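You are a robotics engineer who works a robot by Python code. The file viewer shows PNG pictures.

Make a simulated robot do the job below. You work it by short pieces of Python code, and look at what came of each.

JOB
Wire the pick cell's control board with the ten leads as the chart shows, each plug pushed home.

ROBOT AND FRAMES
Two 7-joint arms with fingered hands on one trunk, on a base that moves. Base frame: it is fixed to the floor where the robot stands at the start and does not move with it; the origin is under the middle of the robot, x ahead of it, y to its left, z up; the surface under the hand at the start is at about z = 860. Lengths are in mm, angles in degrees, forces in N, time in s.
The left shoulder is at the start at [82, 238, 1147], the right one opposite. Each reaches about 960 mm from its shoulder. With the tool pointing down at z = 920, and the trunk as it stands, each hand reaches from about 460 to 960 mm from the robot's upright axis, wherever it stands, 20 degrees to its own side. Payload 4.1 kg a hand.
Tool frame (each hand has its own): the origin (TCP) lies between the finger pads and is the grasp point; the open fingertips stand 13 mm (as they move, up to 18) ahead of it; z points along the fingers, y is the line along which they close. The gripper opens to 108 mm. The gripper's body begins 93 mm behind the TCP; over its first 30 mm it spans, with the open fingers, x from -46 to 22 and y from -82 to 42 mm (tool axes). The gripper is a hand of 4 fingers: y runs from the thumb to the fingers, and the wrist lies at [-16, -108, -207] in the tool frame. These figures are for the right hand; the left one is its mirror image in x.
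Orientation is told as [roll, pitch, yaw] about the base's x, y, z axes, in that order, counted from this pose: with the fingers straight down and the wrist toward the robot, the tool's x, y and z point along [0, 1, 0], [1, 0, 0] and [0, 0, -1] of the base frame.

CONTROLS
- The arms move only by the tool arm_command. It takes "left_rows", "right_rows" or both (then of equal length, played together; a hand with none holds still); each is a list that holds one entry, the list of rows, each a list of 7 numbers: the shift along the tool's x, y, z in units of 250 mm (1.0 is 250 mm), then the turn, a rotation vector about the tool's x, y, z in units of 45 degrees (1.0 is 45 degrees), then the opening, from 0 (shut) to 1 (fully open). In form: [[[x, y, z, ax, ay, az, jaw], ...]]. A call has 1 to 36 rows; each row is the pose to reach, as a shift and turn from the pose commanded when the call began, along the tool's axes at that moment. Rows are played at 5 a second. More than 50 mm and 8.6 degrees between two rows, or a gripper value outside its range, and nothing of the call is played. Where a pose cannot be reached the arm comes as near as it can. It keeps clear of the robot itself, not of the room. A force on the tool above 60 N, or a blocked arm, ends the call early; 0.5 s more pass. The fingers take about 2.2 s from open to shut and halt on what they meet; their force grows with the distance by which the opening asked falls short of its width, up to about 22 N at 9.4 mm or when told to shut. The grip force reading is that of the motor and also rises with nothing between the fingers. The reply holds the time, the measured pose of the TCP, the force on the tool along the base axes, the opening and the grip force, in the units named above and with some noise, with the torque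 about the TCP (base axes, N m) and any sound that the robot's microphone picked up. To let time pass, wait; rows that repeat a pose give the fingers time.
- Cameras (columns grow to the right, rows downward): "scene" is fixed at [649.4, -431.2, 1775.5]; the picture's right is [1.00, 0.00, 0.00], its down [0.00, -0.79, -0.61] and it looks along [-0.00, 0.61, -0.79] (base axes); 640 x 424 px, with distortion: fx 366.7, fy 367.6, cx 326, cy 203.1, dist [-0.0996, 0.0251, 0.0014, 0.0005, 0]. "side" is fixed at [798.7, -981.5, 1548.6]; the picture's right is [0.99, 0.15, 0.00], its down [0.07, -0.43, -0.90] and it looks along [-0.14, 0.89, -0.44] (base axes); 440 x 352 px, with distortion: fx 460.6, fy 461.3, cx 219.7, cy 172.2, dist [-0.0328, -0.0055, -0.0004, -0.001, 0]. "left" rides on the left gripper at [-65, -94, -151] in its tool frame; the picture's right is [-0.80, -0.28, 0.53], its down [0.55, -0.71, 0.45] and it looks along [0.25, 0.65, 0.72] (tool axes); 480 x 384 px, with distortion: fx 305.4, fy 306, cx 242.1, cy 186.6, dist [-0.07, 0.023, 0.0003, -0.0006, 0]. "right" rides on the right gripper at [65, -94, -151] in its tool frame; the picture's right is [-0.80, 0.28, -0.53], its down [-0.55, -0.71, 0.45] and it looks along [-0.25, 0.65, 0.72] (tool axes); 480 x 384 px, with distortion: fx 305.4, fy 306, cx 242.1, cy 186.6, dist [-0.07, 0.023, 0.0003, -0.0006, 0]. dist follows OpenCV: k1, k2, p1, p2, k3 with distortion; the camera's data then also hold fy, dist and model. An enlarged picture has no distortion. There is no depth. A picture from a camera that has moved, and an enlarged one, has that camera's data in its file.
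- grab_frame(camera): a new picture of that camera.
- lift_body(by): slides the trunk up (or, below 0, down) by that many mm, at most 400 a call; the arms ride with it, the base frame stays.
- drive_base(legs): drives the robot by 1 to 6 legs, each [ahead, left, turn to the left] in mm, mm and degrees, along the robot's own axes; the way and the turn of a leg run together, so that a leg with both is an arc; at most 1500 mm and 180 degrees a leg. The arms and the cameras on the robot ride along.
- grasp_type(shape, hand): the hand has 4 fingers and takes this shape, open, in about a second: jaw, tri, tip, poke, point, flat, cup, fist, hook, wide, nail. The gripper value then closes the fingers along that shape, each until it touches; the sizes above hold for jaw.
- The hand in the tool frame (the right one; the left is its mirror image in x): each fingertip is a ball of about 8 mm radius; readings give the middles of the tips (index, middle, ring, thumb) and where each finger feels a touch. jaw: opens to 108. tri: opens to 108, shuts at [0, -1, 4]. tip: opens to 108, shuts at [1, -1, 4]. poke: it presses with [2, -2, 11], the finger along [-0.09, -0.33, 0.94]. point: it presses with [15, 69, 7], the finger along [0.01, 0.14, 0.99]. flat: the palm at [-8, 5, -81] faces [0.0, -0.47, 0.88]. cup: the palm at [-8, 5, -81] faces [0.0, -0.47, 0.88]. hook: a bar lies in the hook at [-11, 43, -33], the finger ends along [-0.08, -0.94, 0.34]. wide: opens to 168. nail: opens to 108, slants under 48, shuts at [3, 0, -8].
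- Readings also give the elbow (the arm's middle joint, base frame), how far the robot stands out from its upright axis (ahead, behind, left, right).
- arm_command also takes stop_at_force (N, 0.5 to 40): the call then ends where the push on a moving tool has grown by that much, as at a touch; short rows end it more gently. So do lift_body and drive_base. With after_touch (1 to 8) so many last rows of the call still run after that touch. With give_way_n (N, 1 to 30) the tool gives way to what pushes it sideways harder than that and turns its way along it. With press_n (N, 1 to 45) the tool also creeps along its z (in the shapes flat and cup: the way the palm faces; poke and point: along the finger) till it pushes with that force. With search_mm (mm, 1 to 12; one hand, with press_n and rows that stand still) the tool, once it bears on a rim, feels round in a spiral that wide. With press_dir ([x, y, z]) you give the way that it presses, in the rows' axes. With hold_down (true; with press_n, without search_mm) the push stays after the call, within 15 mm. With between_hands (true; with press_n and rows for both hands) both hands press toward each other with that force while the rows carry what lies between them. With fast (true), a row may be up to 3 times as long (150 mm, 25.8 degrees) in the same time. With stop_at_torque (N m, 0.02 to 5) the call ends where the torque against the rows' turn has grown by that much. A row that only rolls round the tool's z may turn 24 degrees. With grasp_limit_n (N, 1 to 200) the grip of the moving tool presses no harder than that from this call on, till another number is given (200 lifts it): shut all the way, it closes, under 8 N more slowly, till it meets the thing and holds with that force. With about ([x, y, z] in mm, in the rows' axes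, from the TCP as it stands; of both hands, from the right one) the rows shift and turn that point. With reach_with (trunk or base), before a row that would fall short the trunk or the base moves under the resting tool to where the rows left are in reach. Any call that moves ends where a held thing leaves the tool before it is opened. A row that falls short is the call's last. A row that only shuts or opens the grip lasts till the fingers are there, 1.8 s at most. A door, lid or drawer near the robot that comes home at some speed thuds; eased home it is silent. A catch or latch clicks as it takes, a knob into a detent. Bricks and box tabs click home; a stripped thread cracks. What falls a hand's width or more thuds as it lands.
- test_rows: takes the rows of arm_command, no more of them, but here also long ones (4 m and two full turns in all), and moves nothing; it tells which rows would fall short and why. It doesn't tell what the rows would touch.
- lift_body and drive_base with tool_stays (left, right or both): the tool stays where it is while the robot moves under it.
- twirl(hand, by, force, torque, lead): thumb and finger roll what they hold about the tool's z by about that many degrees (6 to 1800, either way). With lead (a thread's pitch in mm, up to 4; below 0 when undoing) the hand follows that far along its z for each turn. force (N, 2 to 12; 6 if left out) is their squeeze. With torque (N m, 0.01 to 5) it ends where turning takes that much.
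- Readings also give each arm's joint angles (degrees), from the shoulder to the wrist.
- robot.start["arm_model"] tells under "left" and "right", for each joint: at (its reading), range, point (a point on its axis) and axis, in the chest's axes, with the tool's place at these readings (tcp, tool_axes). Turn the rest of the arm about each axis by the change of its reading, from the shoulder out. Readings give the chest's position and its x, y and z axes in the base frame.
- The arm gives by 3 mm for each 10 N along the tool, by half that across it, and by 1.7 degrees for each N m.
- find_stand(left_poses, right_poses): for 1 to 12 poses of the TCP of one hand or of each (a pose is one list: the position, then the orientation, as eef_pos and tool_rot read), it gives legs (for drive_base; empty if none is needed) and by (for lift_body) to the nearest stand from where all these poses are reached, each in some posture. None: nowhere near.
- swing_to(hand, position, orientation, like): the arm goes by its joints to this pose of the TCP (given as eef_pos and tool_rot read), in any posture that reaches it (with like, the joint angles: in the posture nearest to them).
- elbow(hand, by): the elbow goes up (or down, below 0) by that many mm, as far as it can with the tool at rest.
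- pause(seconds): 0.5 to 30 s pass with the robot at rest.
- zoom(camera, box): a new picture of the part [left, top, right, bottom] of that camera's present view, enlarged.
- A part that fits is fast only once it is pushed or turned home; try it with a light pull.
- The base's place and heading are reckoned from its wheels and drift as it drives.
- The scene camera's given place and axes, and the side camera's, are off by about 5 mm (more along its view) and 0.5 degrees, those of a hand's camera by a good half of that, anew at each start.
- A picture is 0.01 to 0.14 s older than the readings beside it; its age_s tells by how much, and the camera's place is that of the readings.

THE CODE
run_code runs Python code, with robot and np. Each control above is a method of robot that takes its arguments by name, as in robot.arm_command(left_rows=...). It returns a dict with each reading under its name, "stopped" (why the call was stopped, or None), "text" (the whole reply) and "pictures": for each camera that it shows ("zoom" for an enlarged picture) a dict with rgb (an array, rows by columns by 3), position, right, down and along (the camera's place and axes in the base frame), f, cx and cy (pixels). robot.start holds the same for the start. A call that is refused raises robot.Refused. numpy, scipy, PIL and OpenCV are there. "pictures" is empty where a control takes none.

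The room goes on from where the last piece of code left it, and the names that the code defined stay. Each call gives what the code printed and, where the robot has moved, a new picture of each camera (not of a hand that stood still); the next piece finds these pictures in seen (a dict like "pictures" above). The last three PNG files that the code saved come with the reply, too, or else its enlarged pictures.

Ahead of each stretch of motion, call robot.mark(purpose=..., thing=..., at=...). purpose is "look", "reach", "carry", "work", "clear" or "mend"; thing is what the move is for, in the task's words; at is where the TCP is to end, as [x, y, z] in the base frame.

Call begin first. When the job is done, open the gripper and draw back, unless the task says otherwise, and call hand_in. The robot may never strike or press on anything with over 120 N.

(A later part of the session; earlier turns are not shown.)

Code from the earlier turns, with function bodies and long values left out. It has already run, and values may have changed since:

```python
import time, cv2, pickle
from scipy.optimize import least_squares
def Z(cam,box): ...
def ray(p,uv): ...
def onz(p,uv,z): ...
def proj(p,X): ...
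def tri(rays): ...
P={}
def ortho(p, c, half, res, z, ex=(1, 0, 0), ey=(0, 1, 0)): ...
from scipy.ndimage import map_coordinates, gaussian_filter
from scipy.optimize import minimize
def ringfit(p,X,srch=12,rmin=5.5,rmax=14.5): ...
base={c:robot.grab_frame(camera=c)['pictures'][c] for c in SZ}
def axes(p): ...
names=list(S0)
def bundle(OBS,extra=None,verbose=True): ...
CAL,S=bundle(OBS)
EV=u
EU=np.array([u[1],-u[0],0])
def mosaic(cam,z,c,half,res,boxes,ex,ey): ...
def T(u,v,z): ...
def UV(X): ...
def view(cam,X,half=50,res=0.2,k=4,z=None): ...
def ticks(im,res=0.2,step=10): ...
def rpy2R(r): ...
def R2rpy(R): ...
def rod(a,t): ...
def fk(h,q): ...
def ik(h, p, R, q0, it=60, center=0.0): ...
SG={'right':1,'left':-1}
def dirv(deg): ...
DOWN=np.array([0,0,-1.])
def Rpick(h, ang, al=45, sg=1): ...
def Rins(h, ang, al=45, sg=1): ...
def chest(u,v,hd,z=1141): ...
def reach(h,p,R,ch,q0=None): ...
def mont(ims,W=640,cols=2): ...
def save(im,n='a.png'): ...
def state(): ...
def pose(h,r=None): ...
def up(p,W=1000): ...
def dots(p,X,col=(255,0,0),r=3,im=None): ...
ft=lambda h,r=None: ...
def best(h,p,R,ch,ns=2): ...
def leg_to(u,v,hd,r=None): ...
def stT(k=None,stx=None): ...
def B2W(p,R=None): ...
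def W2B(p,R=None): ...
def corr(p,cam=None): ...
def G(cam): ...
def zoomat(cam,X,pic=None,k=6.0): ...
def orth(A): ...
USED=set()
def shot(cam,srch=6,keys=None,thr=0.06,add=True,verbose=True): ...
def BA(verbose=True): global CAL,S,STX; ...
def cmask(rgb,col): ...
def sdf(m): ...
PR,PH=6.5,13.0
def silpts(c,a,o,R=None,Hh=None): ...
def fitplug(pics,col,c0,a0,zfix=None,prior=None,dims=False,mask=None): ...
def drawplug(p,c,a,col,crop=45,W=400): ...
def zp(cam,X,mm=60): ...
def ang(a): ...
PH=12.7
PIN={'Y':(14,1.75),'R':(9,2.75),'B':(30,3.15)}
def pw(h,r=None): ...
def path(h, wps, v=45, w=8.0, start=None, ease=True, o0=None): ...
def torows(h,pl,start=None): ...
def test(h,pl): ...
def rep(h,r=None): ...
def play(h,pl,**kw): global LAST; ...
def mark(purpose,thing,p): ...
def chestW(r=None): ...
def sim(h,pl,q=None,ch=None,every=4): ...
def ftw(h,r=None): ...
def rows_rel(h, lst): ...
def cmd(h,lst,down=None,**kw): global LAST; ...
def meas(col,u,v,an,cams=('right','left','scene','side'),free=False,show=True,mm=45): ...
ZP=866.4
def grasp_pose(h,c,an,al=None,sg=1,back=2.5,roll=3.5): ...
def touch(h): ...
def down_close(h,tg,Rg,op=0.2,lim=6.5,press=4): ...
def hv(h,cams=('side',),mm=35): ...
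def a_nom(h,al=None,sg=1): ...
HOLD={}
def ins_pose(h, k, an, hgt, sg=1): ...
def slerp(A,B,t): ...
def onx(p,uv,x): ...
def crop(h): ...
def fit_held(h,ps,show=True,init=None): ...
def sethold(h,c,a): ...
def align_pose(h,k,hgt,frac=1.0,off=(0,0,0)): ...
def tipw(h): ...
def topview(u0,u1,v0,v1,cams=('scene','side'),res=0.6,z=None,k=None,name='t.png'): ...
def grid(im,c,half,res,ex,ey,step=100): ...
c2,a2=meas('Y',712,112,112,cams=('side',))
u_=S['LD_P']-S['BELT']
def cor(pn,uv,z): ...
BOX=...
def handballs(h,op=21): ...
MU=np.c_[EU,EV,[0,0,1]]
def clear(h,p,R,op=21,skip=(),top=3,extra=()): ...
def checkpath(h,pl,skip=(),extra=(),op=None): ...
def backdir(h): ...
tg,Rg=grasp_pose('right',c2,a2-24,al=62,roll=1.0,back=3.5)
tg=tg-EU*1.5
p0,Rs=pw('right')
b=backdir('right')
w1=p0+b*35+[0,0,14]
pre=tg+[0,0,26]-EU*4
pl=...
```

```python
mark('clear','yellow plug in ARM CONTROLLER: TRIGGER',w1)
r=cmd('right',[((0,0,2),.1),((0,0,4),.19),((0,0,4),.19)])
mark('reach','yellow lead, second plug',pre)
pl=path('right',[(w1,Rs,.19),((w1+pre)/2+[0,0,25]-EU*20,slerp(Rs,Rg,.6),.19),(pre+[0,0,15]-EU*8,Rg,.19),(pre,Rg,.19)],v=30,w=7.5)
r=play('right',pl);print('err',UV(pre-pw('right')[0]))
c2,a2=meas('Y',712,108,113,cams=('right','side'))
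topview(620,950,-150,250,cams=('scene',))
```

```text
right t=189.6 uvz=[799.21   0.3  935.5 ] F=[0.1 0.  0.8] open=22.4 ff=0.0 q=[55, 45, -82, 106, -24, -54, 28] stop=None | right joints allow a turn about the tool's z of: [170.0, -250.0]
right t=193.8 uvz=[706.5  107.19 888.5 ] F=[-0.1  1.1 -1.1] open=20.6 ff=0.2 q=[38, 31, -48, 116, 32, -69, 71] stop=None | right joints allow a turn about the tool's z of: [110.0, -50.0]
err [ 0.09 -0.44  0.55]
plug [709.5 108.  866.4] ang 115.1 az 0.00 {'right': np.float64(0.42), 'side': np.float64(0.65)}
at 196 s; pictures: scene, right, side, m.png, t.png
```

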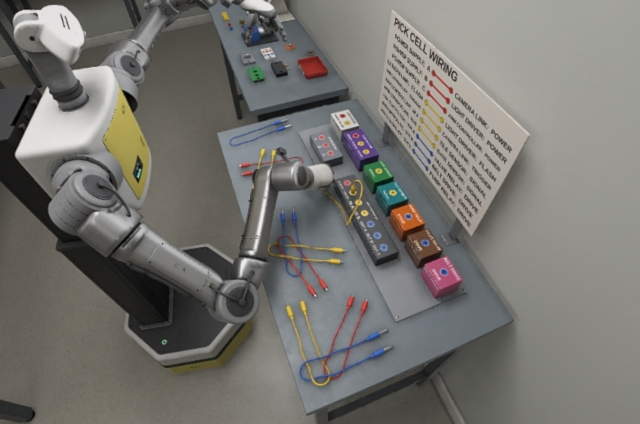

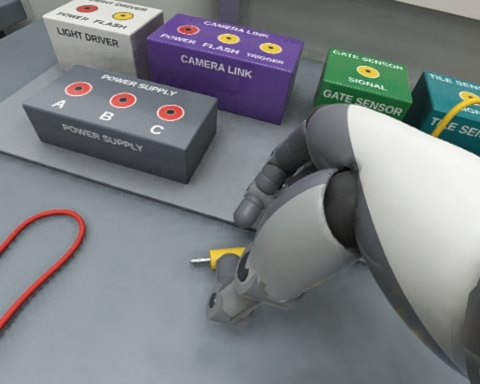

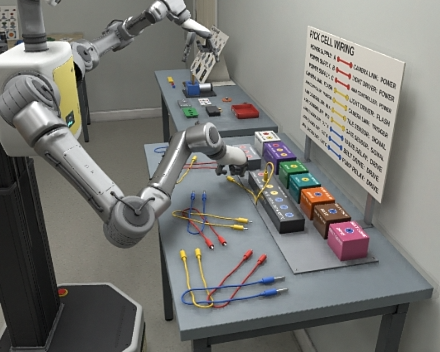

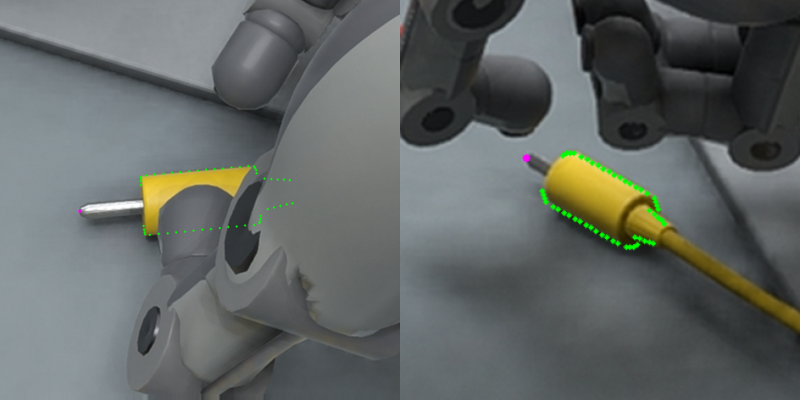

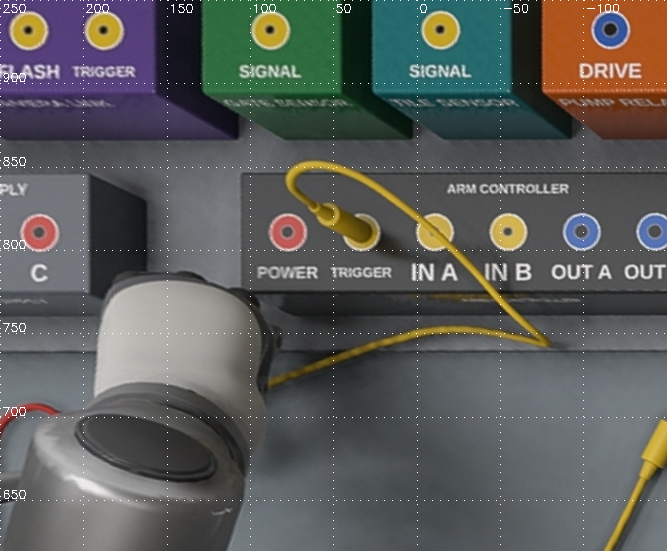

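```python
shot('right',6,thr=0.1);BA()
c2,a2=meas('Y',710,108,115,cams=('right','side'),show=False)
def nail_pick(h,tg,op=.19,lift=(4,11,20),lim2=10):
    e=tg-pw(h)[0];n=max(2,int(np.ceil((-e[2]-3)/9)))
    rows=[((e[0]*min(1,1.6*k/n),e[1]*min(1,1.6*k/n),(e[2]+3)*k/n),op) for k in range(1,n+1)]
    r=cmd(h,rows);e=tg-pw(h)[0];print('err',UV(e))
    f=0.6 if np.hypot(e[0],e[1])>1.2 else 0
    r=cmd(h,[((e[0]*f,e[1]*f,e[2]*.5),op)]+[((e[0]*f,e[1]*f,e[2]*.8),op)]*3,down=DOWN,press_n=3);touch(h);e=tg-pw(h)[0];print('err',UV(e))
    if abs(e[2])>1.6: print('NOT DOWN');return False
    r=cmd(h,[((0,0,0),0.0)],down=DOWN,press_n=3,grasp_limit_n=5);touch(h)
    t=r.get(h+'_touch')
    if not t or t[0] is None or t[3] is None or r[h+'_opening']<5: print('NO GRIP');return False
    return True
def lift(h,zs=(4,11,20),lim=10):
    r=cmd(h,[((0,0,z),0.0) for z in zs],grasp_limit_n=lim);touch(h);return bool(r.get(h+'_touch'))
tg,Rg=grasp_pose('right',c2,ang(Rg[:,2]*[1,1,0]) if False else 90,al=62,roll=1.0,back=0);tg=tg-dirv(a2)*3.5
print(UV(tg),clear('right',tg,pw('right')[1]))
mark('reach','yellow lead, second plug',tg)
if nail_pick('right',tg):
    mark('carry','yellow lead to CAMERA LINK: TRIGGER',tg+[0,0,20]);lift('right')
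ps=hv('right')
```

```text
right {'PS_A': (-0.5, 0.6), 'PS_B': (-0.4, 0.5), 'PS_C': (-0.4, 0.4), 'LD_P': (-0.7, 0.4), 'LD_F': (-0.7, 0.3), 'CL_P': (-0.8, 0.3), 'CL_F': (-0.8, 0.3), 'CL_T': (-0.9, 0.3), 'GATE': (-0.8, 0.4)}
rms 0.44 z [906.23 926.22] 0.38189092122457396 pitch 42.008
scene [ 2.33 -6.34  2.15 -0.04  0.26 -0.09] [1.67 1.48 2.32 0.07 0.08 0.1 ]
side [-0.69  0.25  4.88  0.1  -0.11 -0.  ] [2.11 1.39 3.2  0.05 0.09 0.11]
left [-2.8  -0.91 -3.11 -0.05  0.04 -0.16] [1.16 0.99 0.93 0.1  0.1  0.08]
right [ 3.33  2.46 -3.13  0.04  0.09 -0.34] [0.83 0.84 0.69 0.06 0.07 0.08]
stand [0.53 1.59 0.19] [0.81 1.15 0.07]
last shot noise [ 0.16 -0.02  0.12  0.04  0.04 -0.01]
plug [709.44 107.96 866.4 ] ang 114.8 az -0.00 {'right': np.float64(0.44), 'side': np.float64(0.75)}
[711.11 106.98 863.05] [(1.6, 'plate', 'idx0'), (3.3, 'AC', 'mid0'), (4.6, 'table', 'th1')]
right t=205.0 uvz=[710.43 105.61 867.1 ] F=[-0.2 -0.1  0.2] open=20.6 ff=0.1 q=[37, 30, -49, 113, 30, -66, 70] stop=None | right joints allow a turn about the tool's z of: [110.0, -50.0]
err [ 0.68  1.37 -4.05]
right t=206.2 uvz=[712.26 108.12 861.8 ] F=[-0.8  1.   3.7] open=20.7 ff=0.1 q=[36, 30, -50, 112, 29, -66, 70] stop=None | left_mean force: [0.16, -0.35, -0.05] ; right_mean force: [-0.83, 0.08, 3.17] ; right_touch: [[-1.2, 27.3, -6.7], -, -, -] ; right joints allow a turn about the tool's z of: [110.0, -50.0]
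tips [1.9, 17.0, -8.2] [-0.1, -18.7, -8.8] touch [[-1.2, 27.3, -6.7], None, None, None]
err [-1.15 -1.13  1.25]
right t=207.7 uvz=[712.04 107.56 860.7 ] F=[1.1 0.4 2.3] open=9.9 ff=2.9 q=[36, 30, -50, 112, 30, -66, 70] stop=None | right_touch: [[-0.2, 7.8, -6.2], -, -, [3.5, -6.7, -5.0]] ; right joints allow a turn about the tool's z of: [110.0, -50.0]
tips [2.7, 11.3, -7.6] [0.4, -13.8, -8.4] touch [[-0.2, 7.8, -6.2], None, None, [3.5, -6.7, -5.0]]
right t=208.9 uvz=[712.05 107.02 880.7 ] F=[-0.1  0.5 -0.5] open=6.9 ff=4.9 q=[38, 31, -49, 114, 31, -68, 70] stop=None | right_touch: [[0.9, 5.8, -6.0], -, -, [2.6, -6.3, -5.4]] ; right joints allow a turn about the tool's z of: [110.0, -50.0]
tips [3.9, 11.5, -7.4] [2.2, -11.6, -8.8] touch [[0.9, 5.8, -6.0], None, None, [2.6, -6.3, -5.4]]
at 210 s; pictures: scene, right, side, h.png
```

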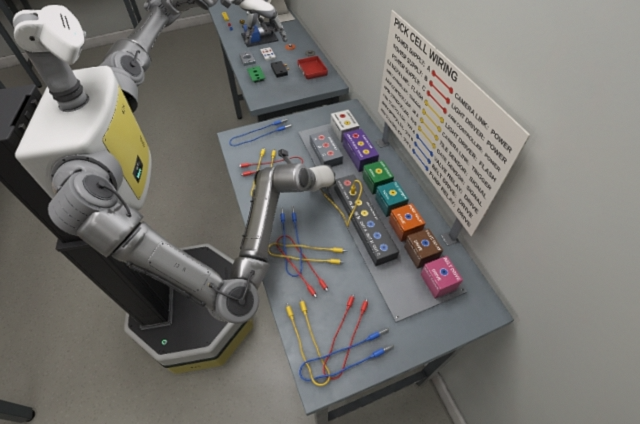

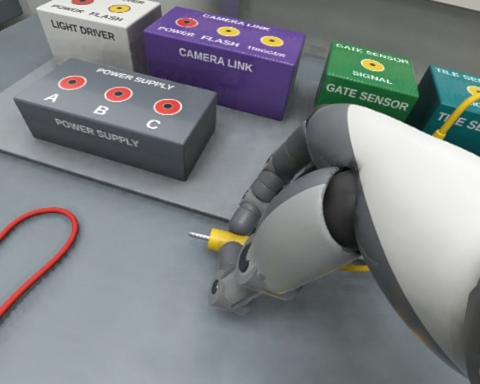

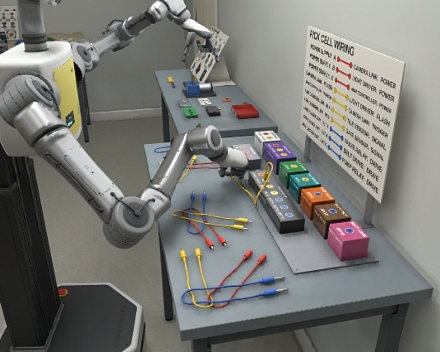

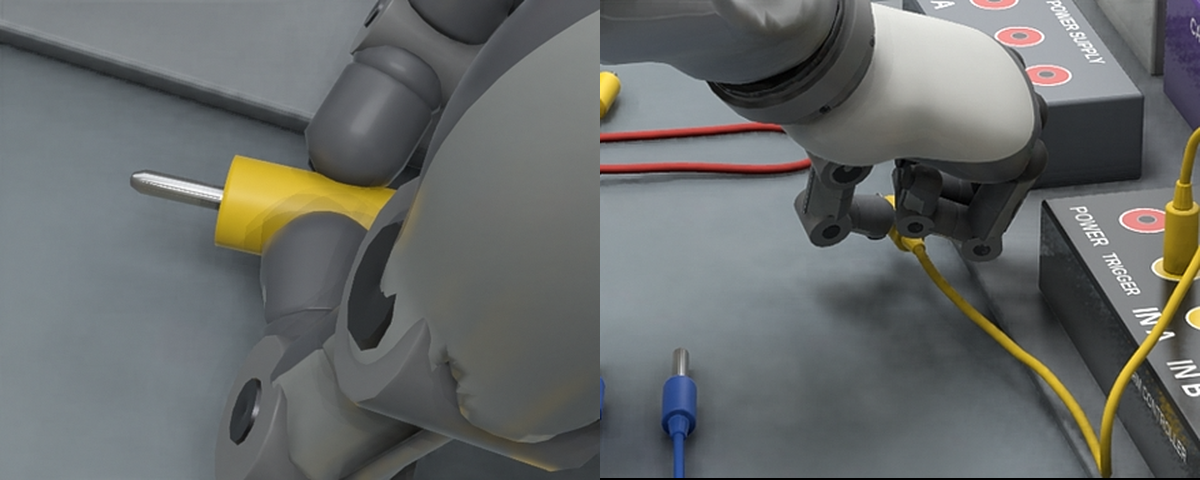

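```python
def occluded(X,o,h):
    p,R=pw(h);nm,C,rad=handballs(h,11);C=p+C@R.T
    keep=np.array([not n.startswith(('cam','wrist')) or np.linalg.norm(o-p)>400 for n in nm]);C=C[keep];rad=rad[keep]
    D=X-o;L=np.linalg.norm(D,axis=1);D=D/L[:,None];t=(C-o)@D.T;d2=((C-o)**2).sum(1)[:,None]-t**2
    return ((d2<(rad[:,None]+.7)**2)&(t<L[None]+1)&(t>25)).any(0)
SCOL={k:('R' if k.endswith('_P') or k.startswith('PS') else 'B' if k.startswith('OUT') or k in('PUMP','VALVE','BELT') else 'Y') for k in names}
def onring(X,o,col):
    m=np.zeros(len(X),bool)
    for k in names:
        if SCOL[k]==col:
            t=(S[k][2]-o[2])/(X[:,2]-o[2]+1e-9);Y=o+(X-o)*t[:,None];m|=(t>0)&(np.linalg.norm(Y[:,:2]-S[k][:2],axis=1)<11)
    return m
def fitplug(pics,col,c0,a0,zfix=None,prior=None,dims=False,hand=None):
    D=[sdf(cmask(p['rgb'],col)) for p in pics]
    a0=a0/np.linalg.norm(a0);e1=np.cross([0.01,0.02,1.],a0) if abs(a0[2])<.9 else np.cross([1.,0,0],a0);e1/=np.linalg.norm(e1);e2=np.cross(a0,e1)
    def un(x):
        a=a0+x[3]/30*e1+x[4]/30*e2;return c0+x[:3],a/np.linalg.norm(a)
    Wt=[np.ones(52) for p in pics]
    def res(x):
        c,a=un(x);r=[]
        for p,d,w in zip(pics,D,Wt):
            X=silpts(c,a,p['position']);uv=proj(p,X);mm=((c-p['position'])@p['along'])/p['f']
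            r.append(map_coordinates(d,[uv[:,1],uv[:,0]],order=1,mode='nearest')*mm*w)
        if zfix is not None: r.append(np.array([(c[2]-zfix),a[2]*20])*5)
        if prior is not None: r.append(prior(c,a))
        return np.concatenate(r)
    x=np.zeros(5);n=52*len(pics)
    for fs in(3,2,1,.5,.3):
        c,a=un(x)
        for i,p in enumerate(pics):
            X=silpts(c,a,p['position']);m=onring(X,p['position'],col)
            if hand: m|=occluded(X,p['position'],hand)
            Wt[i]=1.0*~m
        def rr(x):
            r=res(x);r[:n]=np.sign(r[:n])*fs*np.sqrt(np.log1p((r[:n]/fs)**2));return r
        x=least_squares(rr,x,jac=lambda x:np.array([(rr(x+.05*e)-rr(x-.05*e))/.1 for e in np.eye(5)]).T,max_nfev=25).x
    c,a=un(x);r=res(x)[:n].reshape(len(pics),-1)
    q=['%d/%d'%(((np.abs(ri)<.5)&(w>0)).sum(),w.sum()) for ri,w in zip(r,Wt)]
    return c,a,q,x[5:]
def meas(col,u,v,an,cams=('right','left','scene','side'),free=False,show=True,mm=45,hand=None):
    c0=T(u,v,ZP);pics=[p for p in (zp(cm,c0,mm) for cm in cams) if p is not None]
    pics=[p for p in pics if cv2.getRectSubPix(cmask(p['rgb'],col).astype(np.float32),(61,61),tuple(map(float,proj(p,c0)))).mean()>0.02]
    c,a,q,d=fitplug(pics,col,c0,dirv(an),zfix=None if free else ZP,hand=hand)
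    print('plug',UV(c),'ang %.1f'%ang(a),'az %.2f'%a[2],dict(zip([p['cam'] for p in pics],q)))
    if show: save(mont([drawplug(p,c,a,col) for p in pics],400,min(4,len(pics))),'m.png')
    return c,ang(a)
def fit_held(h,k=None,cams=None,show=True,init=None,setit=True):
    Hd=HOLD[h];p0,Rs=pw(h);col=Hd['col']
    c0,a0=init or (p0+Rs@Hd['c'],Rs@Hd['a']);pin=p0+Rs@np.array([1.0*SG[h],-1.0,-4.0])
    ps=[p for p in (zp(cm,c0+a0*6,38) for cm in (cams or (h,'scene','side'))) if p is not None]
    ps=[p for p in ps if cv2.getRectSubPix(cmask(p['rgb'],col).astype(np.float32),(91,91),tuple(map(float,proj(p,c0)))).mean()>0.02]
    def prior(c,a):
        d=c-pin;return np.r_[(d-a*(d@a))*0.2,((d@a)-3)*0.05,np.degrees((Rs.T@a)[1]+.08)*0.08]
    c,a,q,_=fitplug(ps,col,c0,a0,prior=prior,hand=h)
    at=Rs.T@a;print('held c',Rs.T@(c-p0),'al %.1f'%np.degrees(np.arctan2(abs(at[0]),at[2])),'ay %.1f'%np.degrees(np.arcsin(at[1])),'tilt uv',np.degrees(UV(a)[:2]),dict(zip([p['cam'] for p in ps],q)),'tip-socket',UV(c+a*(PH+PIN[col][0])-S[k]) if k else '')
    if show: save(mont([drawplug(p,c,a,col,40,450) for p in ps],450,len(ps)),'m.png')
    if setit: sethold(h,c,a)
    return c,a
def newhold(h,col,al=67):
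    a=a_nom(h,al)+[0,-.08,0];a/=np.linalg.norm(a);HOLD[h]=dict(col=col,a=a,c=np.array([0.5*SG[h],-1.2,-3.8])+3*a)
def carry_path(h,k,an,hgt=12,via=None,up=30,v=32,rot0=.08):
    ph,Ri=ins_pose(h,k,an,hgt);p0,Rs=pw(h)
    mid=p0+(ph-p0)*0.5 if via is None else T(via[0],via[1],0);mid[2]=ph[2]+up
    first=p0+[0,0,40]+(mid-p0)*[.15,.15,0]
    return path(h,[(first,slerp(Rs,Ri,rot0)),(mid,slerp(Rs,Ri,.55)),(ph+[0,0,14]+(mid-ph)*[.1,.1,0],slerp(Rs,Ri,.96)),(ph,Ri)],v=v,w=7.5),ph
newhold('right','Y')
for an in(0,-15,-30,-45): print(an,clear('right',*ins_pose('right','CL_T',an,-8),op=11))
pl,ph=carry_path('right','CL_T',-25,via=(780,150),up=20);checkpath('right',pl,op=11)
```

```text
0 [(14.0, 'CL', 'th0'), (20.6, 'GATE', 'th1'), (21.6, 'AC', 'cam0')]
-15 [(14.0, 'CL', 'th0'), (22.8, 'GATE', 'th1'), (37.0, 'AC', 'cam0')]
-30 [(14.0, 'CL', 'th0'), (26.9, 'GATE', 'th1'), (48.3, 'PS', 'cam0')]
-45 [(14.0, 'CL', 'th0'), (32.9, 'GATE', 'th1'), (37.0, 'PS', 'cam0')]
rows 17 least room [((8.7, 'AC', 'mid1'), 0), ((31.3, 'AC', 'ring1'), 1), ((34.0, 'CL', 'th0'), 16)] | every row is in reach
at 212 s; pictures: scene, side
```

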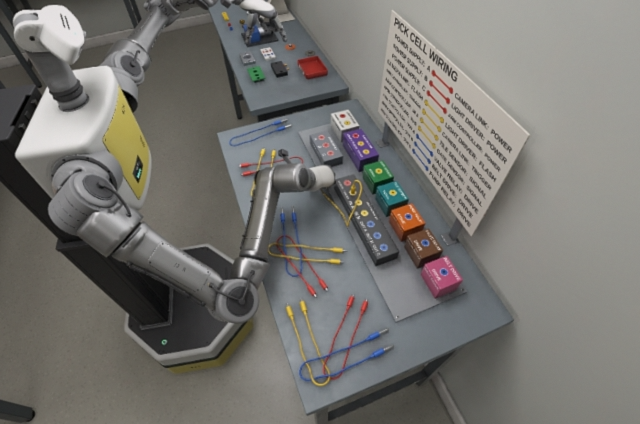

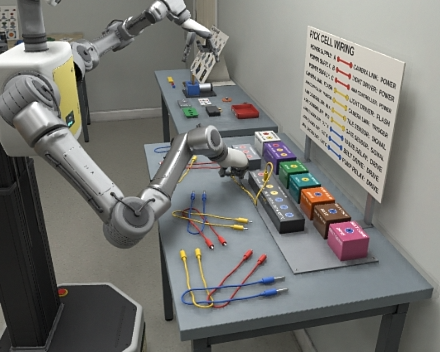

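```python
mark('carry','yellow lead to CAMERA LINK: TRIGGER',ph)
r=play('right',pl);touch('right')
if r.get('right_touch'): c,a=fit_held('right','CL_T')
```

```text
right t=216.6 uvz=[901.68 132.08 967.5 ] F=[-0.8  0.   0.3] open=7.0 ff=4.7 q=[68, 27, -83, 84, -11, -45, 25] stop=None | right_touch: [[-0.2, 6.0, -3.2], -, -, [-1.4, -4.8, -2.6]] ; right joints allow a turn about the tool's z of: [120.0, -180.0]
tips [3.0, 10.9, -8.0] [2.2, -11.6, -8.8] touch [[-0.2, 6.0, -3.2], None, None, [-1.4, -4.8, -2.6]]
held c [ 2.33 -1.23 -0.62] al 70.0 ay -3.1 tilt uv [-1.93  2.59] {'right': '19/29', 'scene': '25/34', 'side': '31/37'} tip-socket [ 0.34  1.02 12.61]
at 218 s; pictures: scene, right, side, m.png
```

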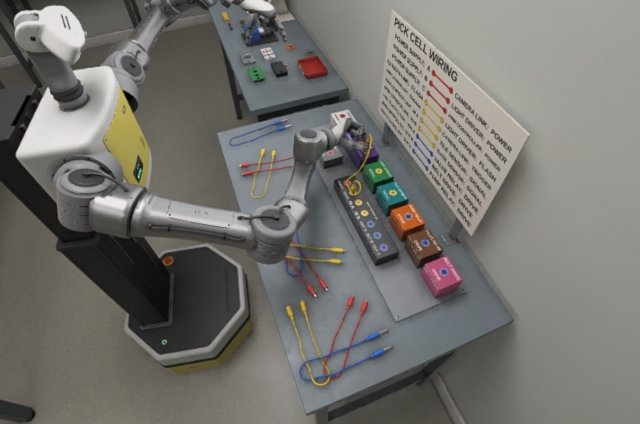

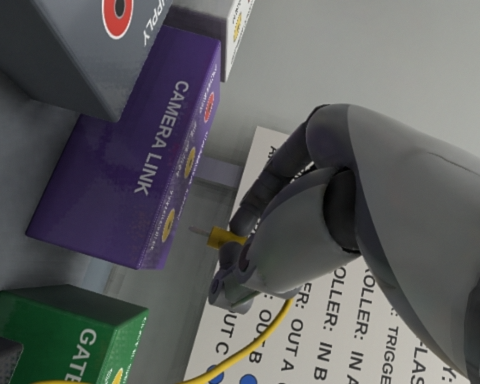

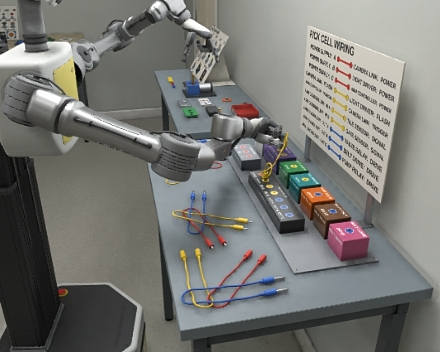

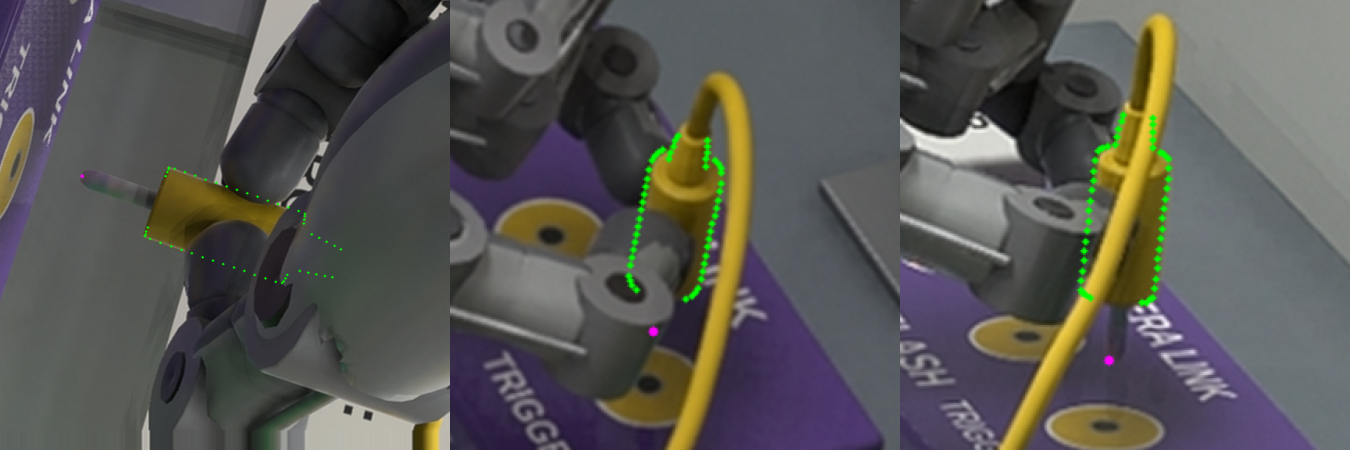

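```python
def pinfit(p,c,a,col,h=None,s0=None,s1=None,rng=2.6):
    L,rp=PIN[col];w=c-p['position'];w/=np.linalg.norm(w);n=np.cross(a,w);n/=np.linalg.norm(n)
    hid=PR*abs(a@w)/np.sqrt(1-(a@w)**2) if a@w>0 else 0
    s0=max(1.5,hid+.5) if s0 is None else s0;s1=L-2.5 if s1 is None else s1
    if col=='B': s0=max(s0,s1-14)
    if s1-s0<2: return None
    ss=np.arange(s0,s1,.25)
    if h: ss=ss[~occluded(c+np.outer(PH+ss,a),p['position'],h)]
    if len(ss)<8: return None
    tt=np.arange(-9,9.01,.1);X=c+(PH+ss)[:,None,None]*a+tt[None,:,None]*n
    uv=proj(p,X.reshape(-1,3)).reshape(len(ss),len(tt),2).astype(np.float32)
    im=np.log(cv2.remap(p['rgb'],uv[...,0],uv[...,1],cv2.INTER_LINEAR,borderMode=cv2.BORDER_REPLICATE).astype(float)+12)
    g=np.median(np.linalg.norm(np.gradient(gaussian_filter(im,(2,1.5,0)),axis=1),axis=2),axis=0)
    t0=np.arange(-rng,rng,.05);gl=np.interp(t0-rp,tt,g);gr=np.interp(t0+rp,tt,g);sc=np.sqrt(gl*gr)
    i=sc.argmax();return n,t0[i],PH+ss.mean(),sc[i]/(np.median(g)+1e-4)
def fit_held(h,k=None,cams=None,show=True,init=None,setit=True,pin=True,ps=None):
    global PSL
    Hd=HOLD[h];p0,Rs=pw(h);col=Hd['col']
    c0,a0=init or (p0+Rs@Hd['c'],Rs@Hd['a']);pc=p0+Rs@np.array([1.0*SG[h],-1.0,-3.0])
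    if ps is None:
        ps=[p for p in (zp(cm,c0+a0*(PIN[col][0]*.6),38+(8 if col=='B' else 0)) for cm in (cams or (h,'scene','side'))) if p is not None]
        ps=[p for p in ps if cv2.getRectSubPix(cmask(p['rgb'],col).astype(np.float32),(91,91),tuple(map(float,proj(p,c0)))).mean()>0.02]
    PSL=ps;PF=[]
    def prior(c,a):
        d=c-pc;return np.r_[(d-a*(d@a))*0.15,((d@a)-3)*0.05,np.degrees((Rs.T@a)[1]+.07)*0.08,[((c+a*s-X)@n)*4 for n,X,s in PF]]
    c,a,q,_=fitplug(ps,col,c0,a0,prior=prior,hand=h);info=[]
    if pin:
        for p in ps:
            f=pinfit(p,c,a,col,h)
            if f is not None:
                info.append('%s %.1f(%.0f)'%(p['cam'],f[1],f[3]))
                if f[3]>2.2: PF.append((f[0],c+a*f[2]+f[0]*f[1],f[2]))
        if PF: c,a,q,_=fitplug(ps,col,c,a,prior=prior,hand=h)
    at=Rs.T@a;print('held c',Rs.T@(c-p0),'al %.1f'%np.degrees(np.arctan2(abs(at[0]),at[2])),'ay %.1f'%np.degrees(np.arcsin(at[1])),'tilt uv',np.degrees(UV(a)[:2]),dict(zip([p['cam'] for p in ps],q)),info,'TIP',UV(c+a*(PH+PIN[col][0])-S[k]) if k else '')
    if show: save(mont([drawplug(p,c,a,col,k=k) for p in ps],450,len(ps)),'m.png')
    if setit: sethold(h,c,a)
    return c,a
def drawplug(p,c,a,col,crop=None,W=450,k=None):
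    crop=crop or (40 if col=='B' else 32);L=PIN[col][0];cc=c+a*(L/2-1)
    mm=((c-p['position'])@p['along'])/p['f'];s=W/(2*crop/mm);u,v=proj(p,cc)
    M=np.array([[s,0,W/2-s*u],[0,s,W/2-s*v]]);im=cv2.warpAffine(p['rgb'],M,(W,W),flags=cv2.INTER_CUBIC)
    im=(255*(im/255.)**0.7).astype(np.uint8)
    def pt(X,colr,r):
        for x in np.atleast_2d(proj(p,X)): cv2.circle(im,tuple(np.round(M@np.r_[x,1]).astype(int).tolist()),r,colr,-1)
    pt(silpts(c,a,p['position']),(0,255,0),1);pt([c+a*(PH+L)],(255,0,255),2)
    if k: pt([S[k]],(0,255,255),2)
    return im
c,a=fit_held('right','CL_T',ps=None,show=False)
pa,Ra=align_pose('right','CL_T',3)
r=play('right',path('right',[(pa+[0,0,4],Ra),(pa,Ra)],v=5,w=3));touch('right')
c,a=fit_held('right','CL_T')
```

```text
held c [ 2.23 -0.91 -0.65] al 69.8 ay -1.8 tilt uv [-1.2  3.7] {'right': '19/28', 'scene': '25/34', 'side': '30/37'} ['right -0.4(31)', 'side 0.8(2)'] TIP [ 0.82  1.82 12.76]
right t=224.4 uvz=[900.26 132.3  956.9 ] F=[ 0.4 -0.4 -0.3] open=7.0 ff=4.3 q=[68, 26, -85, 84, -12, -46, 24] stop=None | right_touch: [[1.3, 6.3, -4.8], -, -, [-2.3, -5.0, -1.9]] ; right joints allow a turn about the tool's z of: [120.0, -160.0]
tips [3.0, 10.9, -8.0] [1.7, -10.8, -9.2] touch [[1.3, 6.3, -4.8], None, None, [-2.3, -5.0, -1.9]]
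held c [ 0.59 -2.18 -2.22] al 72.9 ay -2.9 tilt uv [-3.64  0.64] {'right': '22/23', 'scene': '22/31', 'side': '10/38'} ['right -0.5(30)', 'side -2.2(3)'] TIP [-3.06 -0.34  4.19]
at 226 s; pictures: scene, right, side, m.png
```

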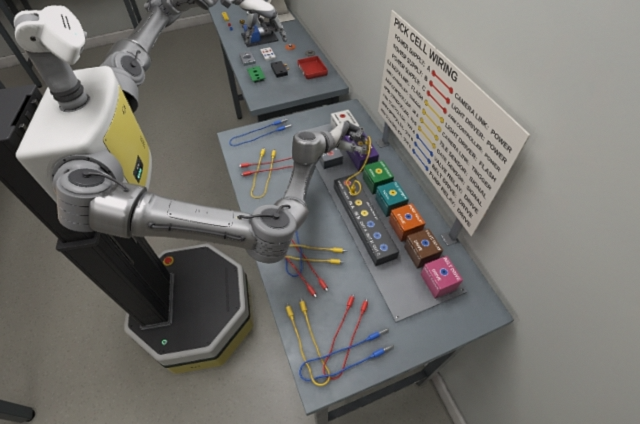

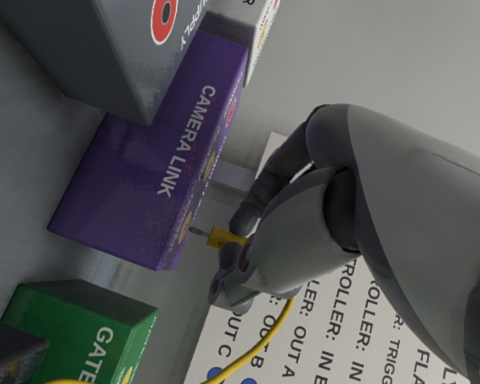

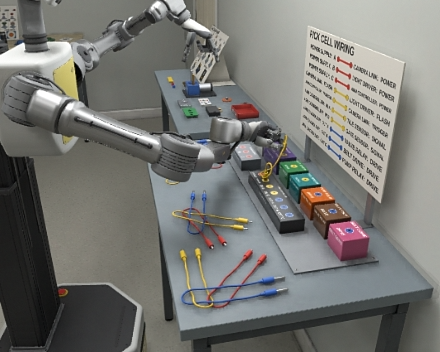

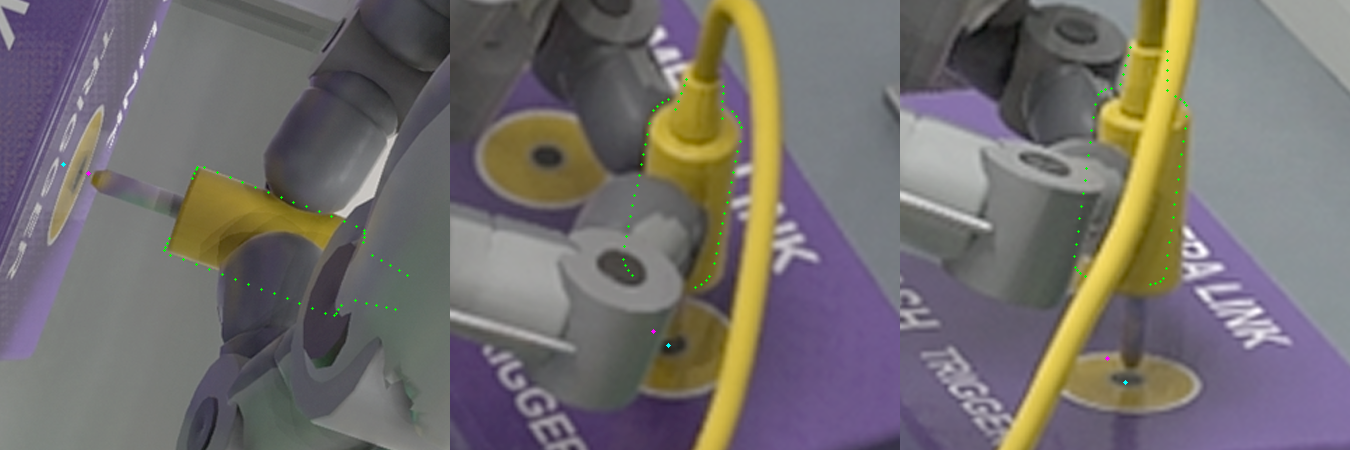

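```python
def register(p,k,h=None,rng=4.5,plug=None):
    X0=S[k];w=X0-p['position'];w/=np.linalg.norm(w);e1=np.cross(w,[0,0,1.]);e1/=np.linalg.norm(e1);e2=np.cross(e1,w)
    if abs(w[2])<0.055 or w[2]>0: return p,None,9
    rr=np.arange(4.5,13.6,.5);th=np.linspace(0,2*np.pi,48,endpoint=False)
    X=X0+np.stack([np.outer(rr,np.cos(th)),np.outer(rr,np.sin(th)),np.zeros((len(rr),48))],-1)
    ok=np.ones(48,bool)
    if h: ok=~occluded(X.reshape(-1,3),p['position'],h).reshape(len(rr),48)[[4,12,16]].any(0)
    if ok.sum()<20: return p,None,9
    X=X[:,ok].reshape(-1,3);im=gaussian_filter(p['rgb'].astype(float),(.8,.8,0));uv0=proj(p,X);J=np.array([proj(p,X0+e)-proj(p,X0) for e in(e1,e2)])
    def cost(d):
        uv=uv0+np.array(d)@J;s=np.stack([map_coordinates(im[...,i],[uv[:,1],uv[:,0]],order=1,mode='nearest') for i in range(3)],-1).reshape(len(rr),-1,3)
        m=np.median(s,1,keepdims=True);e=((s-m)**2).mean((0,2));e=np.sort(e)[:int(len(e)*.8)].mean()
        return e/(((m-m.mean(0))**2).mean()+1e-6)
    st=max(.2,min(.7,1.5*abs(w[2])))
    b=min((cost((x,y)),x,y) for x in np.arange(-rng,rng+.01,.75) for y in np.arange(-rng,rng+.01,st))
    o=minimize(cost,b[1:],method='Nelder-Mead',options={'xatol':.02,'fatol':1e-4,'initial_simplex':np.array(b[1:])+np.array([[0,0],[.4,0],[0,.2]])})
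    if o.fun>0.35: return p,None,o.fun
    d=-(o.x[0]*e1+o.x[1]*e2);q=dict(p);q['position']=p['position']+d
    return q,d,o.fun
DEL={'right':np.zeros(3),'left':np.zeros(3)}
def pw(h,r=None):
    p,R=B2W(*pose(h,r));return p+DEL[h],R
def fit_held(h,k,cams=None,show=True,init=None,ps=None,use=None):
    global PSL
    Hd=HOLD[h];col=Hd['col'];L=PIN[col][0];p0,Rs=pw(h)
    c0,a0=init or (p0+Rs@Hd['c'],Rs@Hd['a'])
    if ps is None:
        ps=[p for p in (zp(cm,(c0+S[k])/2,38+(10 if col=='B' else 0)) for cm in (cams or (h,'scene','side'))) if p is not None]
        ps=[p for p in ps if cv2.getRectSubPix(cmask(p['rgb'],col).astype(np.float32),(91,91),tuple(map(float,proj(p,c0)))).mean()>0.02]
    PSL=ps;qs=[];msg=[]
    for p in ps:
        if p['cam']==h:
            q,d,f=register(p,k,None)
            if d is not None:
                if init is None: c0=c0+d-DEL[h]
                DEL[h]=d
            else: q=dict(p);q['position']=p['position']+DEL[h]
        else: q,d,f=register(p,k,h,rng=1.5 if p['cam'] in('scene','side') else 3)
        qs.append(q);msg.append('%s %s %.2f'%(p['cam'],None if d is None else np.round(UV(d),1),f))
    print('reg',msg);p0,Rs=pw(h);pc=p0+Rs@np.array([1.0*SG[h],-.5,-4.0]);PF=[]
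    fs=[q for q in qs if use is None or q['cam'] in use]
    def prior(c,a):
        d=c-pc;return np.r_[(d-a*(d@a))*0.15,((d@a)-3)*0.05,np.degrees((Rs.T@a)[1]+.07)*0.08,[((c+a*s-X)@n)*4 for n,X,s in PF]]
    c,a,q,_=fitplug(fs,col,c0,a0,prior=prior,hand=h);info=[]
    for p in fs:
        f=pinfit(p,c,a,col,h)
        if f is not None:
            info.append('%s %.1f(%.0f)'%(p['cam'],f[1],f[3]))
            if f[3]>3.5: PF.append((f[0],c+a*f[2]+f[0]*f[1],f[2]))
    if PF: c,a,q,_=fitplug(fs,col,c,a,prior=prior,hand=h)
    at=Rs.T@a;print('held c',Rs.T@(c-p0),'al %.1f'%np.degrees(np.arctan2(abs(at[0]),at[2])),'ay %.1f'%np.degrees(np.arcsin(at[1])),'tilt uv',np.degrees(UV(a)[:2]),dict(zip([p['cam'] for p in fs],q)),info,'TIP',UV(c+a*(PH+L)-S[k]))
    if show: save(mont([drawplug(p,c,a,col,k=k) for p in qs],450,len(qs)),'m.png')
    sethold(h,c,a);return c,a
HOLD['right']['c']=np.array([2.2,-.9,-.7]);HOLD['right']['a']=a_nom('right',70)+[0,-.04,0]
c,a=fit_held('right','CL_T',ps=PSL)
```

```text
reg ['right [-0.4  0.7 -2.3] 0.30', 'scene None 9.00', 'side None 0.97']
held c [-0.17 -0.8  -0.97] al 69.7 ay -2.7 tilt uv [-0.69 -0.44] {'right': '18/23', 'scene': '32/41', 'side': '31/38'} ['right -0.5(29)', 'side -2.2(2)'] TIP [-0.21  0.55  2.18]
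at 226 s; pictures: m.png
```

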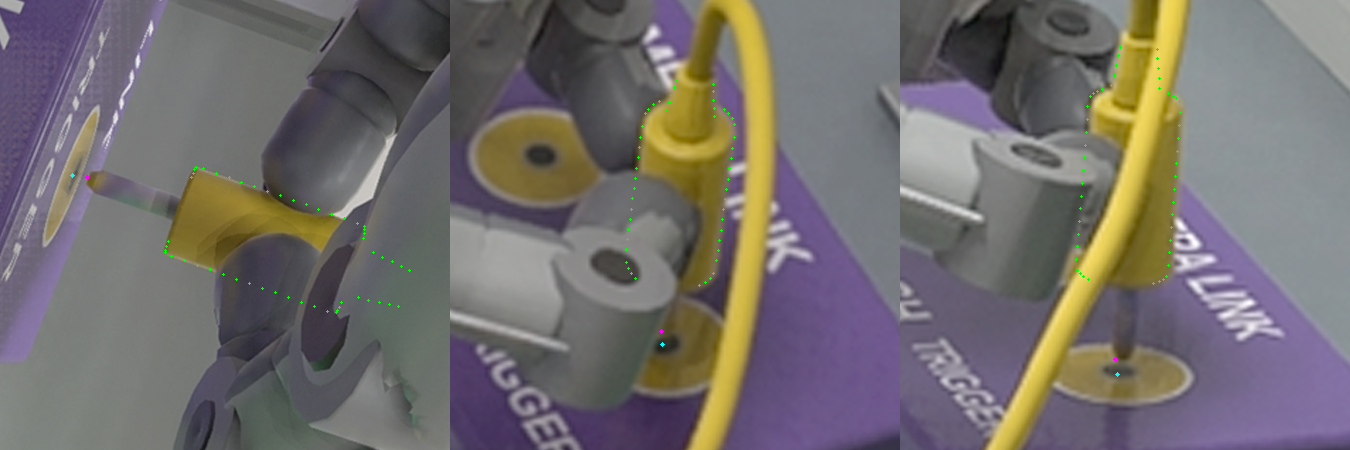

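```python
def enter(h,k,depth,off=(0,0),step=1.4):
    e=S[k]-tipw(h)+T(off[0],off[1],0);dz=e[2]-depth;n=int(np.ceil(-dz/step))
    mark('work','plug into '+k,pw(h)[0]+[e[0],e[1],dz])
    r=cmd(h,[((e[0],e[1],dz*i/n),0.0) for i in range(1,n+1)]+[((e[0],e[1],dz),0.0)]*0);touch(h);print('tip by model',UV(tipw(h)-S[k]))
    return r
r=enter('right','CL_T',6.5,off=(-.6,0.2))
c,a=fit_held('right','CL_T')
```

```text
right t=228.5 uvz=[900.06 134.36 947.83] F=[-0.3  0.1  1.3] open=5.9 ff=4.0 q=[68, 26, -85, 82, -14, -46, 25] stop=None | right_touch: [[0.5, 6.8, -2.8], -, -, [-1.6, -4.9, -2.0]] ; right joints allow a turn about the tool's z of: [120.0, -160.0]
tips [3.0, 10.9, -8.0] [1.7, -10.8, -9.2] touch [[0.5, 6.8, -2.8], None, None, [-1.6, -4.9, -2.0]]
tip by model [-0.02  1.87 -4.62]
reg ['right None 0.44', 'scene None 9.00', 'side None 2.09']
held c [-0.82 -1.86  0.04] al 72.5 ay -4.4 tilt uv [-3.93 -0.84] {'right': '18/22', 'scene': '32/36', 'side': '32/38'} ['right -0.2(26)', 'side 0.8(2)'] TIP [-0.9   0.21 -4.34]
at 230 s; pictures: scene, right, side, m.png
```

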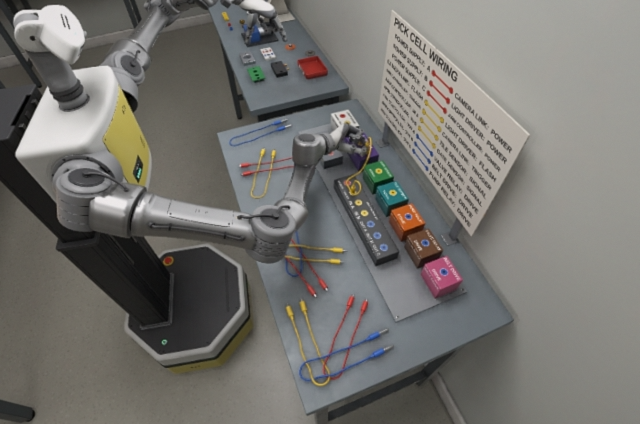

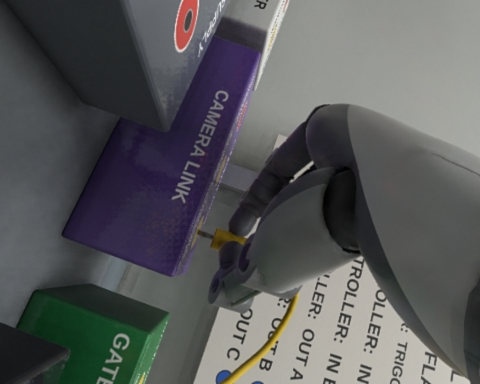

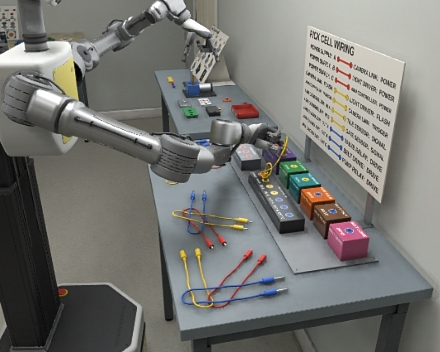

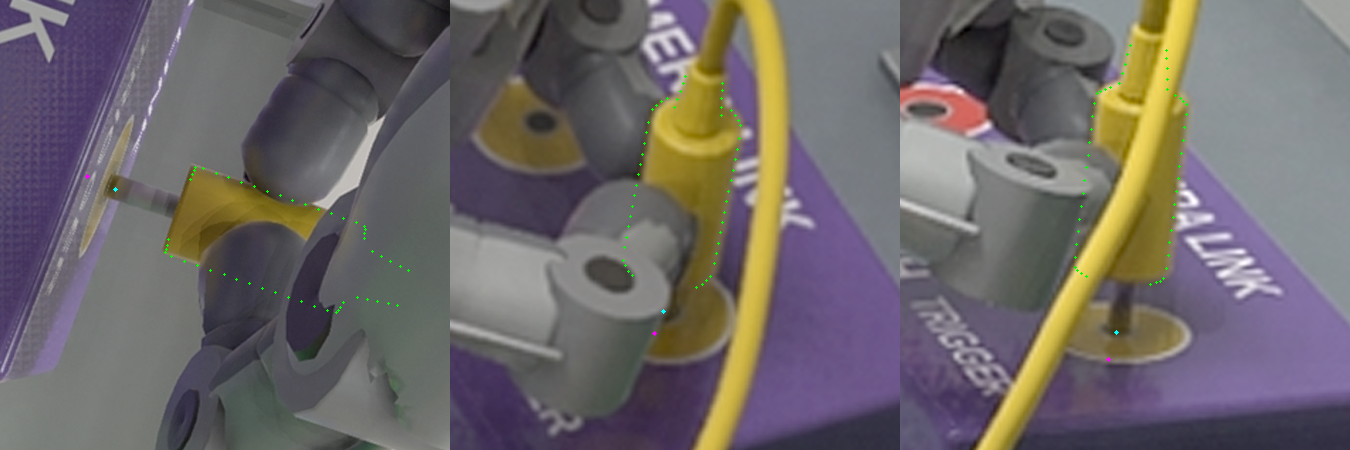

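```python
r=cmd('right',[((0,0,-.7*min(i,3)),0.0) for i in range(1,7)],down=DOWN,press_n=4);touch('right');print('tip by model',UV(tipw('right')-S['CL_T']))
c,a=fit_held('right','CL_T')
```

```text
right t=233.9 uvz=[900.05 132.11 944.23] F=[ 0.1 -0.1  1.9] open=5.4 ff=8.1 q=[67, 26, -85, 82, -14, -46, 25] stop=None | left_mean force: [0.03, -0.15, -0.02] ; right_mean force: [-0.37, -0.24, 1.92] ; right_touch: [[-1.4, 7.1, -0.8], -, -, [-3.4, -5.2, 0.0]] ; right joints allow a turn about the tool's z of: [120.0, -160.0]
tips [3.2, 10.2, -7.6] [1.7, -10.8, -9.2] touch [[-1.4, 7.1, -0.8], None, None, [-3.4, -5.2, 0.0]]
tip by model [-0.91 -2.03 -7.94]
reg ['right None 0.49', 'scene None 9.00', 'side None 0.77']
held c [-3.42  0.7  -0.32] al 76.2 ay -2.6 tilt uv [-6.55  2.26] {'right': '14/18', 'scene': '35/39', 'side': '27/40'} ['right -0.1(24)', 'side 0.2(2)'] TIP [-0.58  1.41 -5.17]
at 236 s; pictures: scene, right, side, m.png
```

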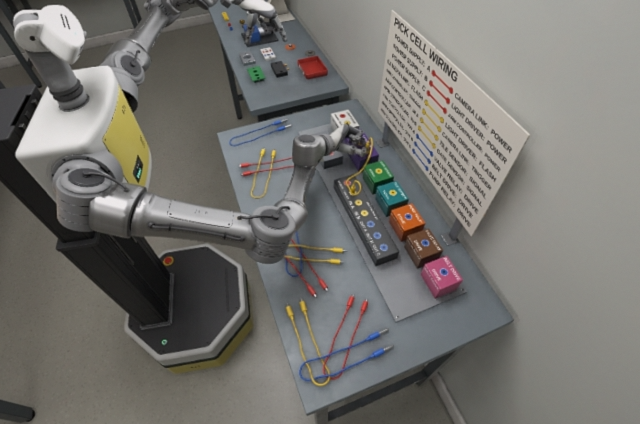

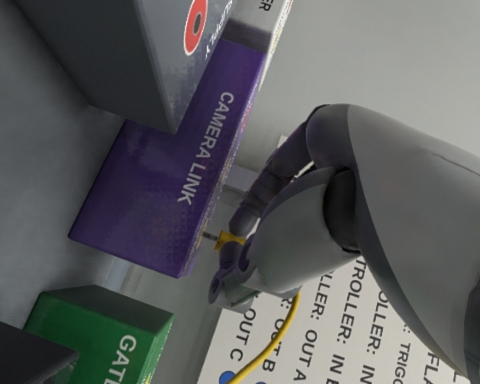

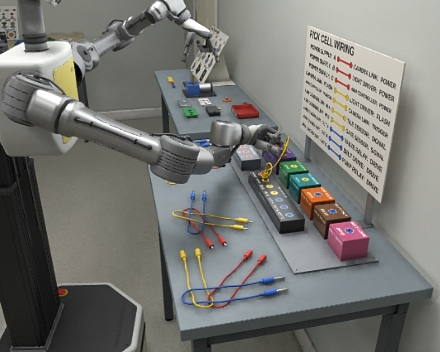

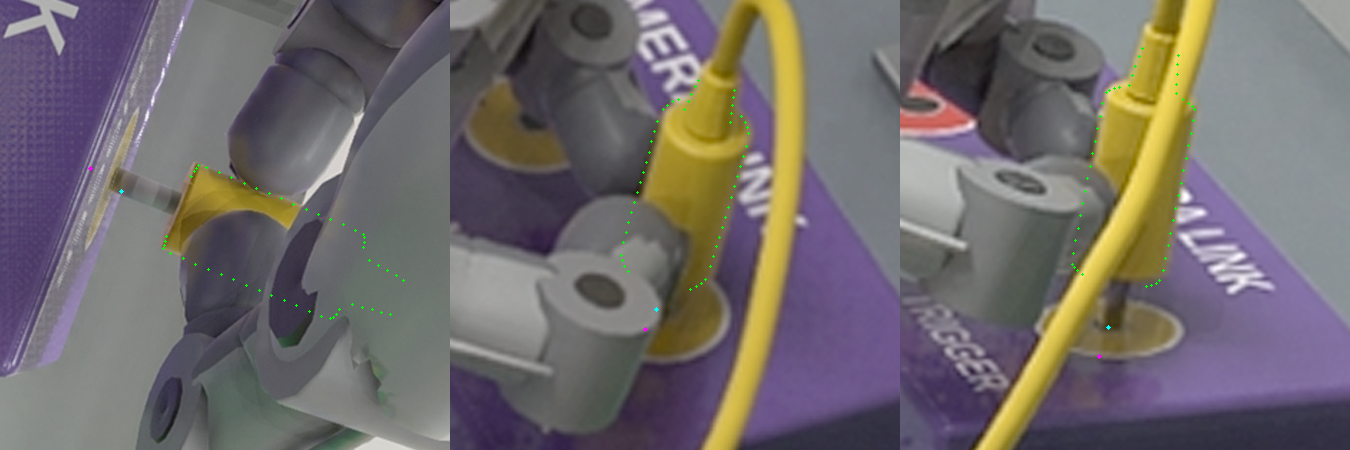

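```python
d=-EU*2.5+EV*0.5
r=cmd('right',[(d*.4,0),(d*.8,0)]+[(d,0)]*5,down=DOWN,press_n=5,grasp_limit_n=20);touch('right');print('tip by model',UV(tipw('right')-S['CL_T']))
c,a=fit_held('right','CL_T')
```

```text
right t=239.4 uvz=[897.21 134.18 941.03] F=[-1.   0.3 -0.1] open=0.0 ff=11.4 q=[67, 26, -85, 82, -14, -46, 25] stop=stopped in row 7 (right hand): the held thing left the tool; the commanded pose is now the measured one | left_mean force: [0.04, 0.1, -0.03] ; right_mean force: [-1.05, -0.13, 0.94] ; right joints allow a turn about the tool's z of: [120.0, -160.0] ; stopped in row 7 (right hand): the held thing left the tool; the commanded pose is now the measured one
tips [4.5, 4.7, -8.5] [3.3, -6.2, -9.8] touch None
tip by model [-3.44  3.45 -8.37]
reg ['scene None 0.37', 'side None 0.63']
held c [-9.54 -1.99  2.88] al 80.3 ay -2.6 tilt uv [-10.26   3.89] {'scene': '38/41', 'side': '28/43'} ['side 0.8(3)'] TIP [-1.64 -0.47 -3.56]
at 241 s; pictures: scene, right, side, m.png
```

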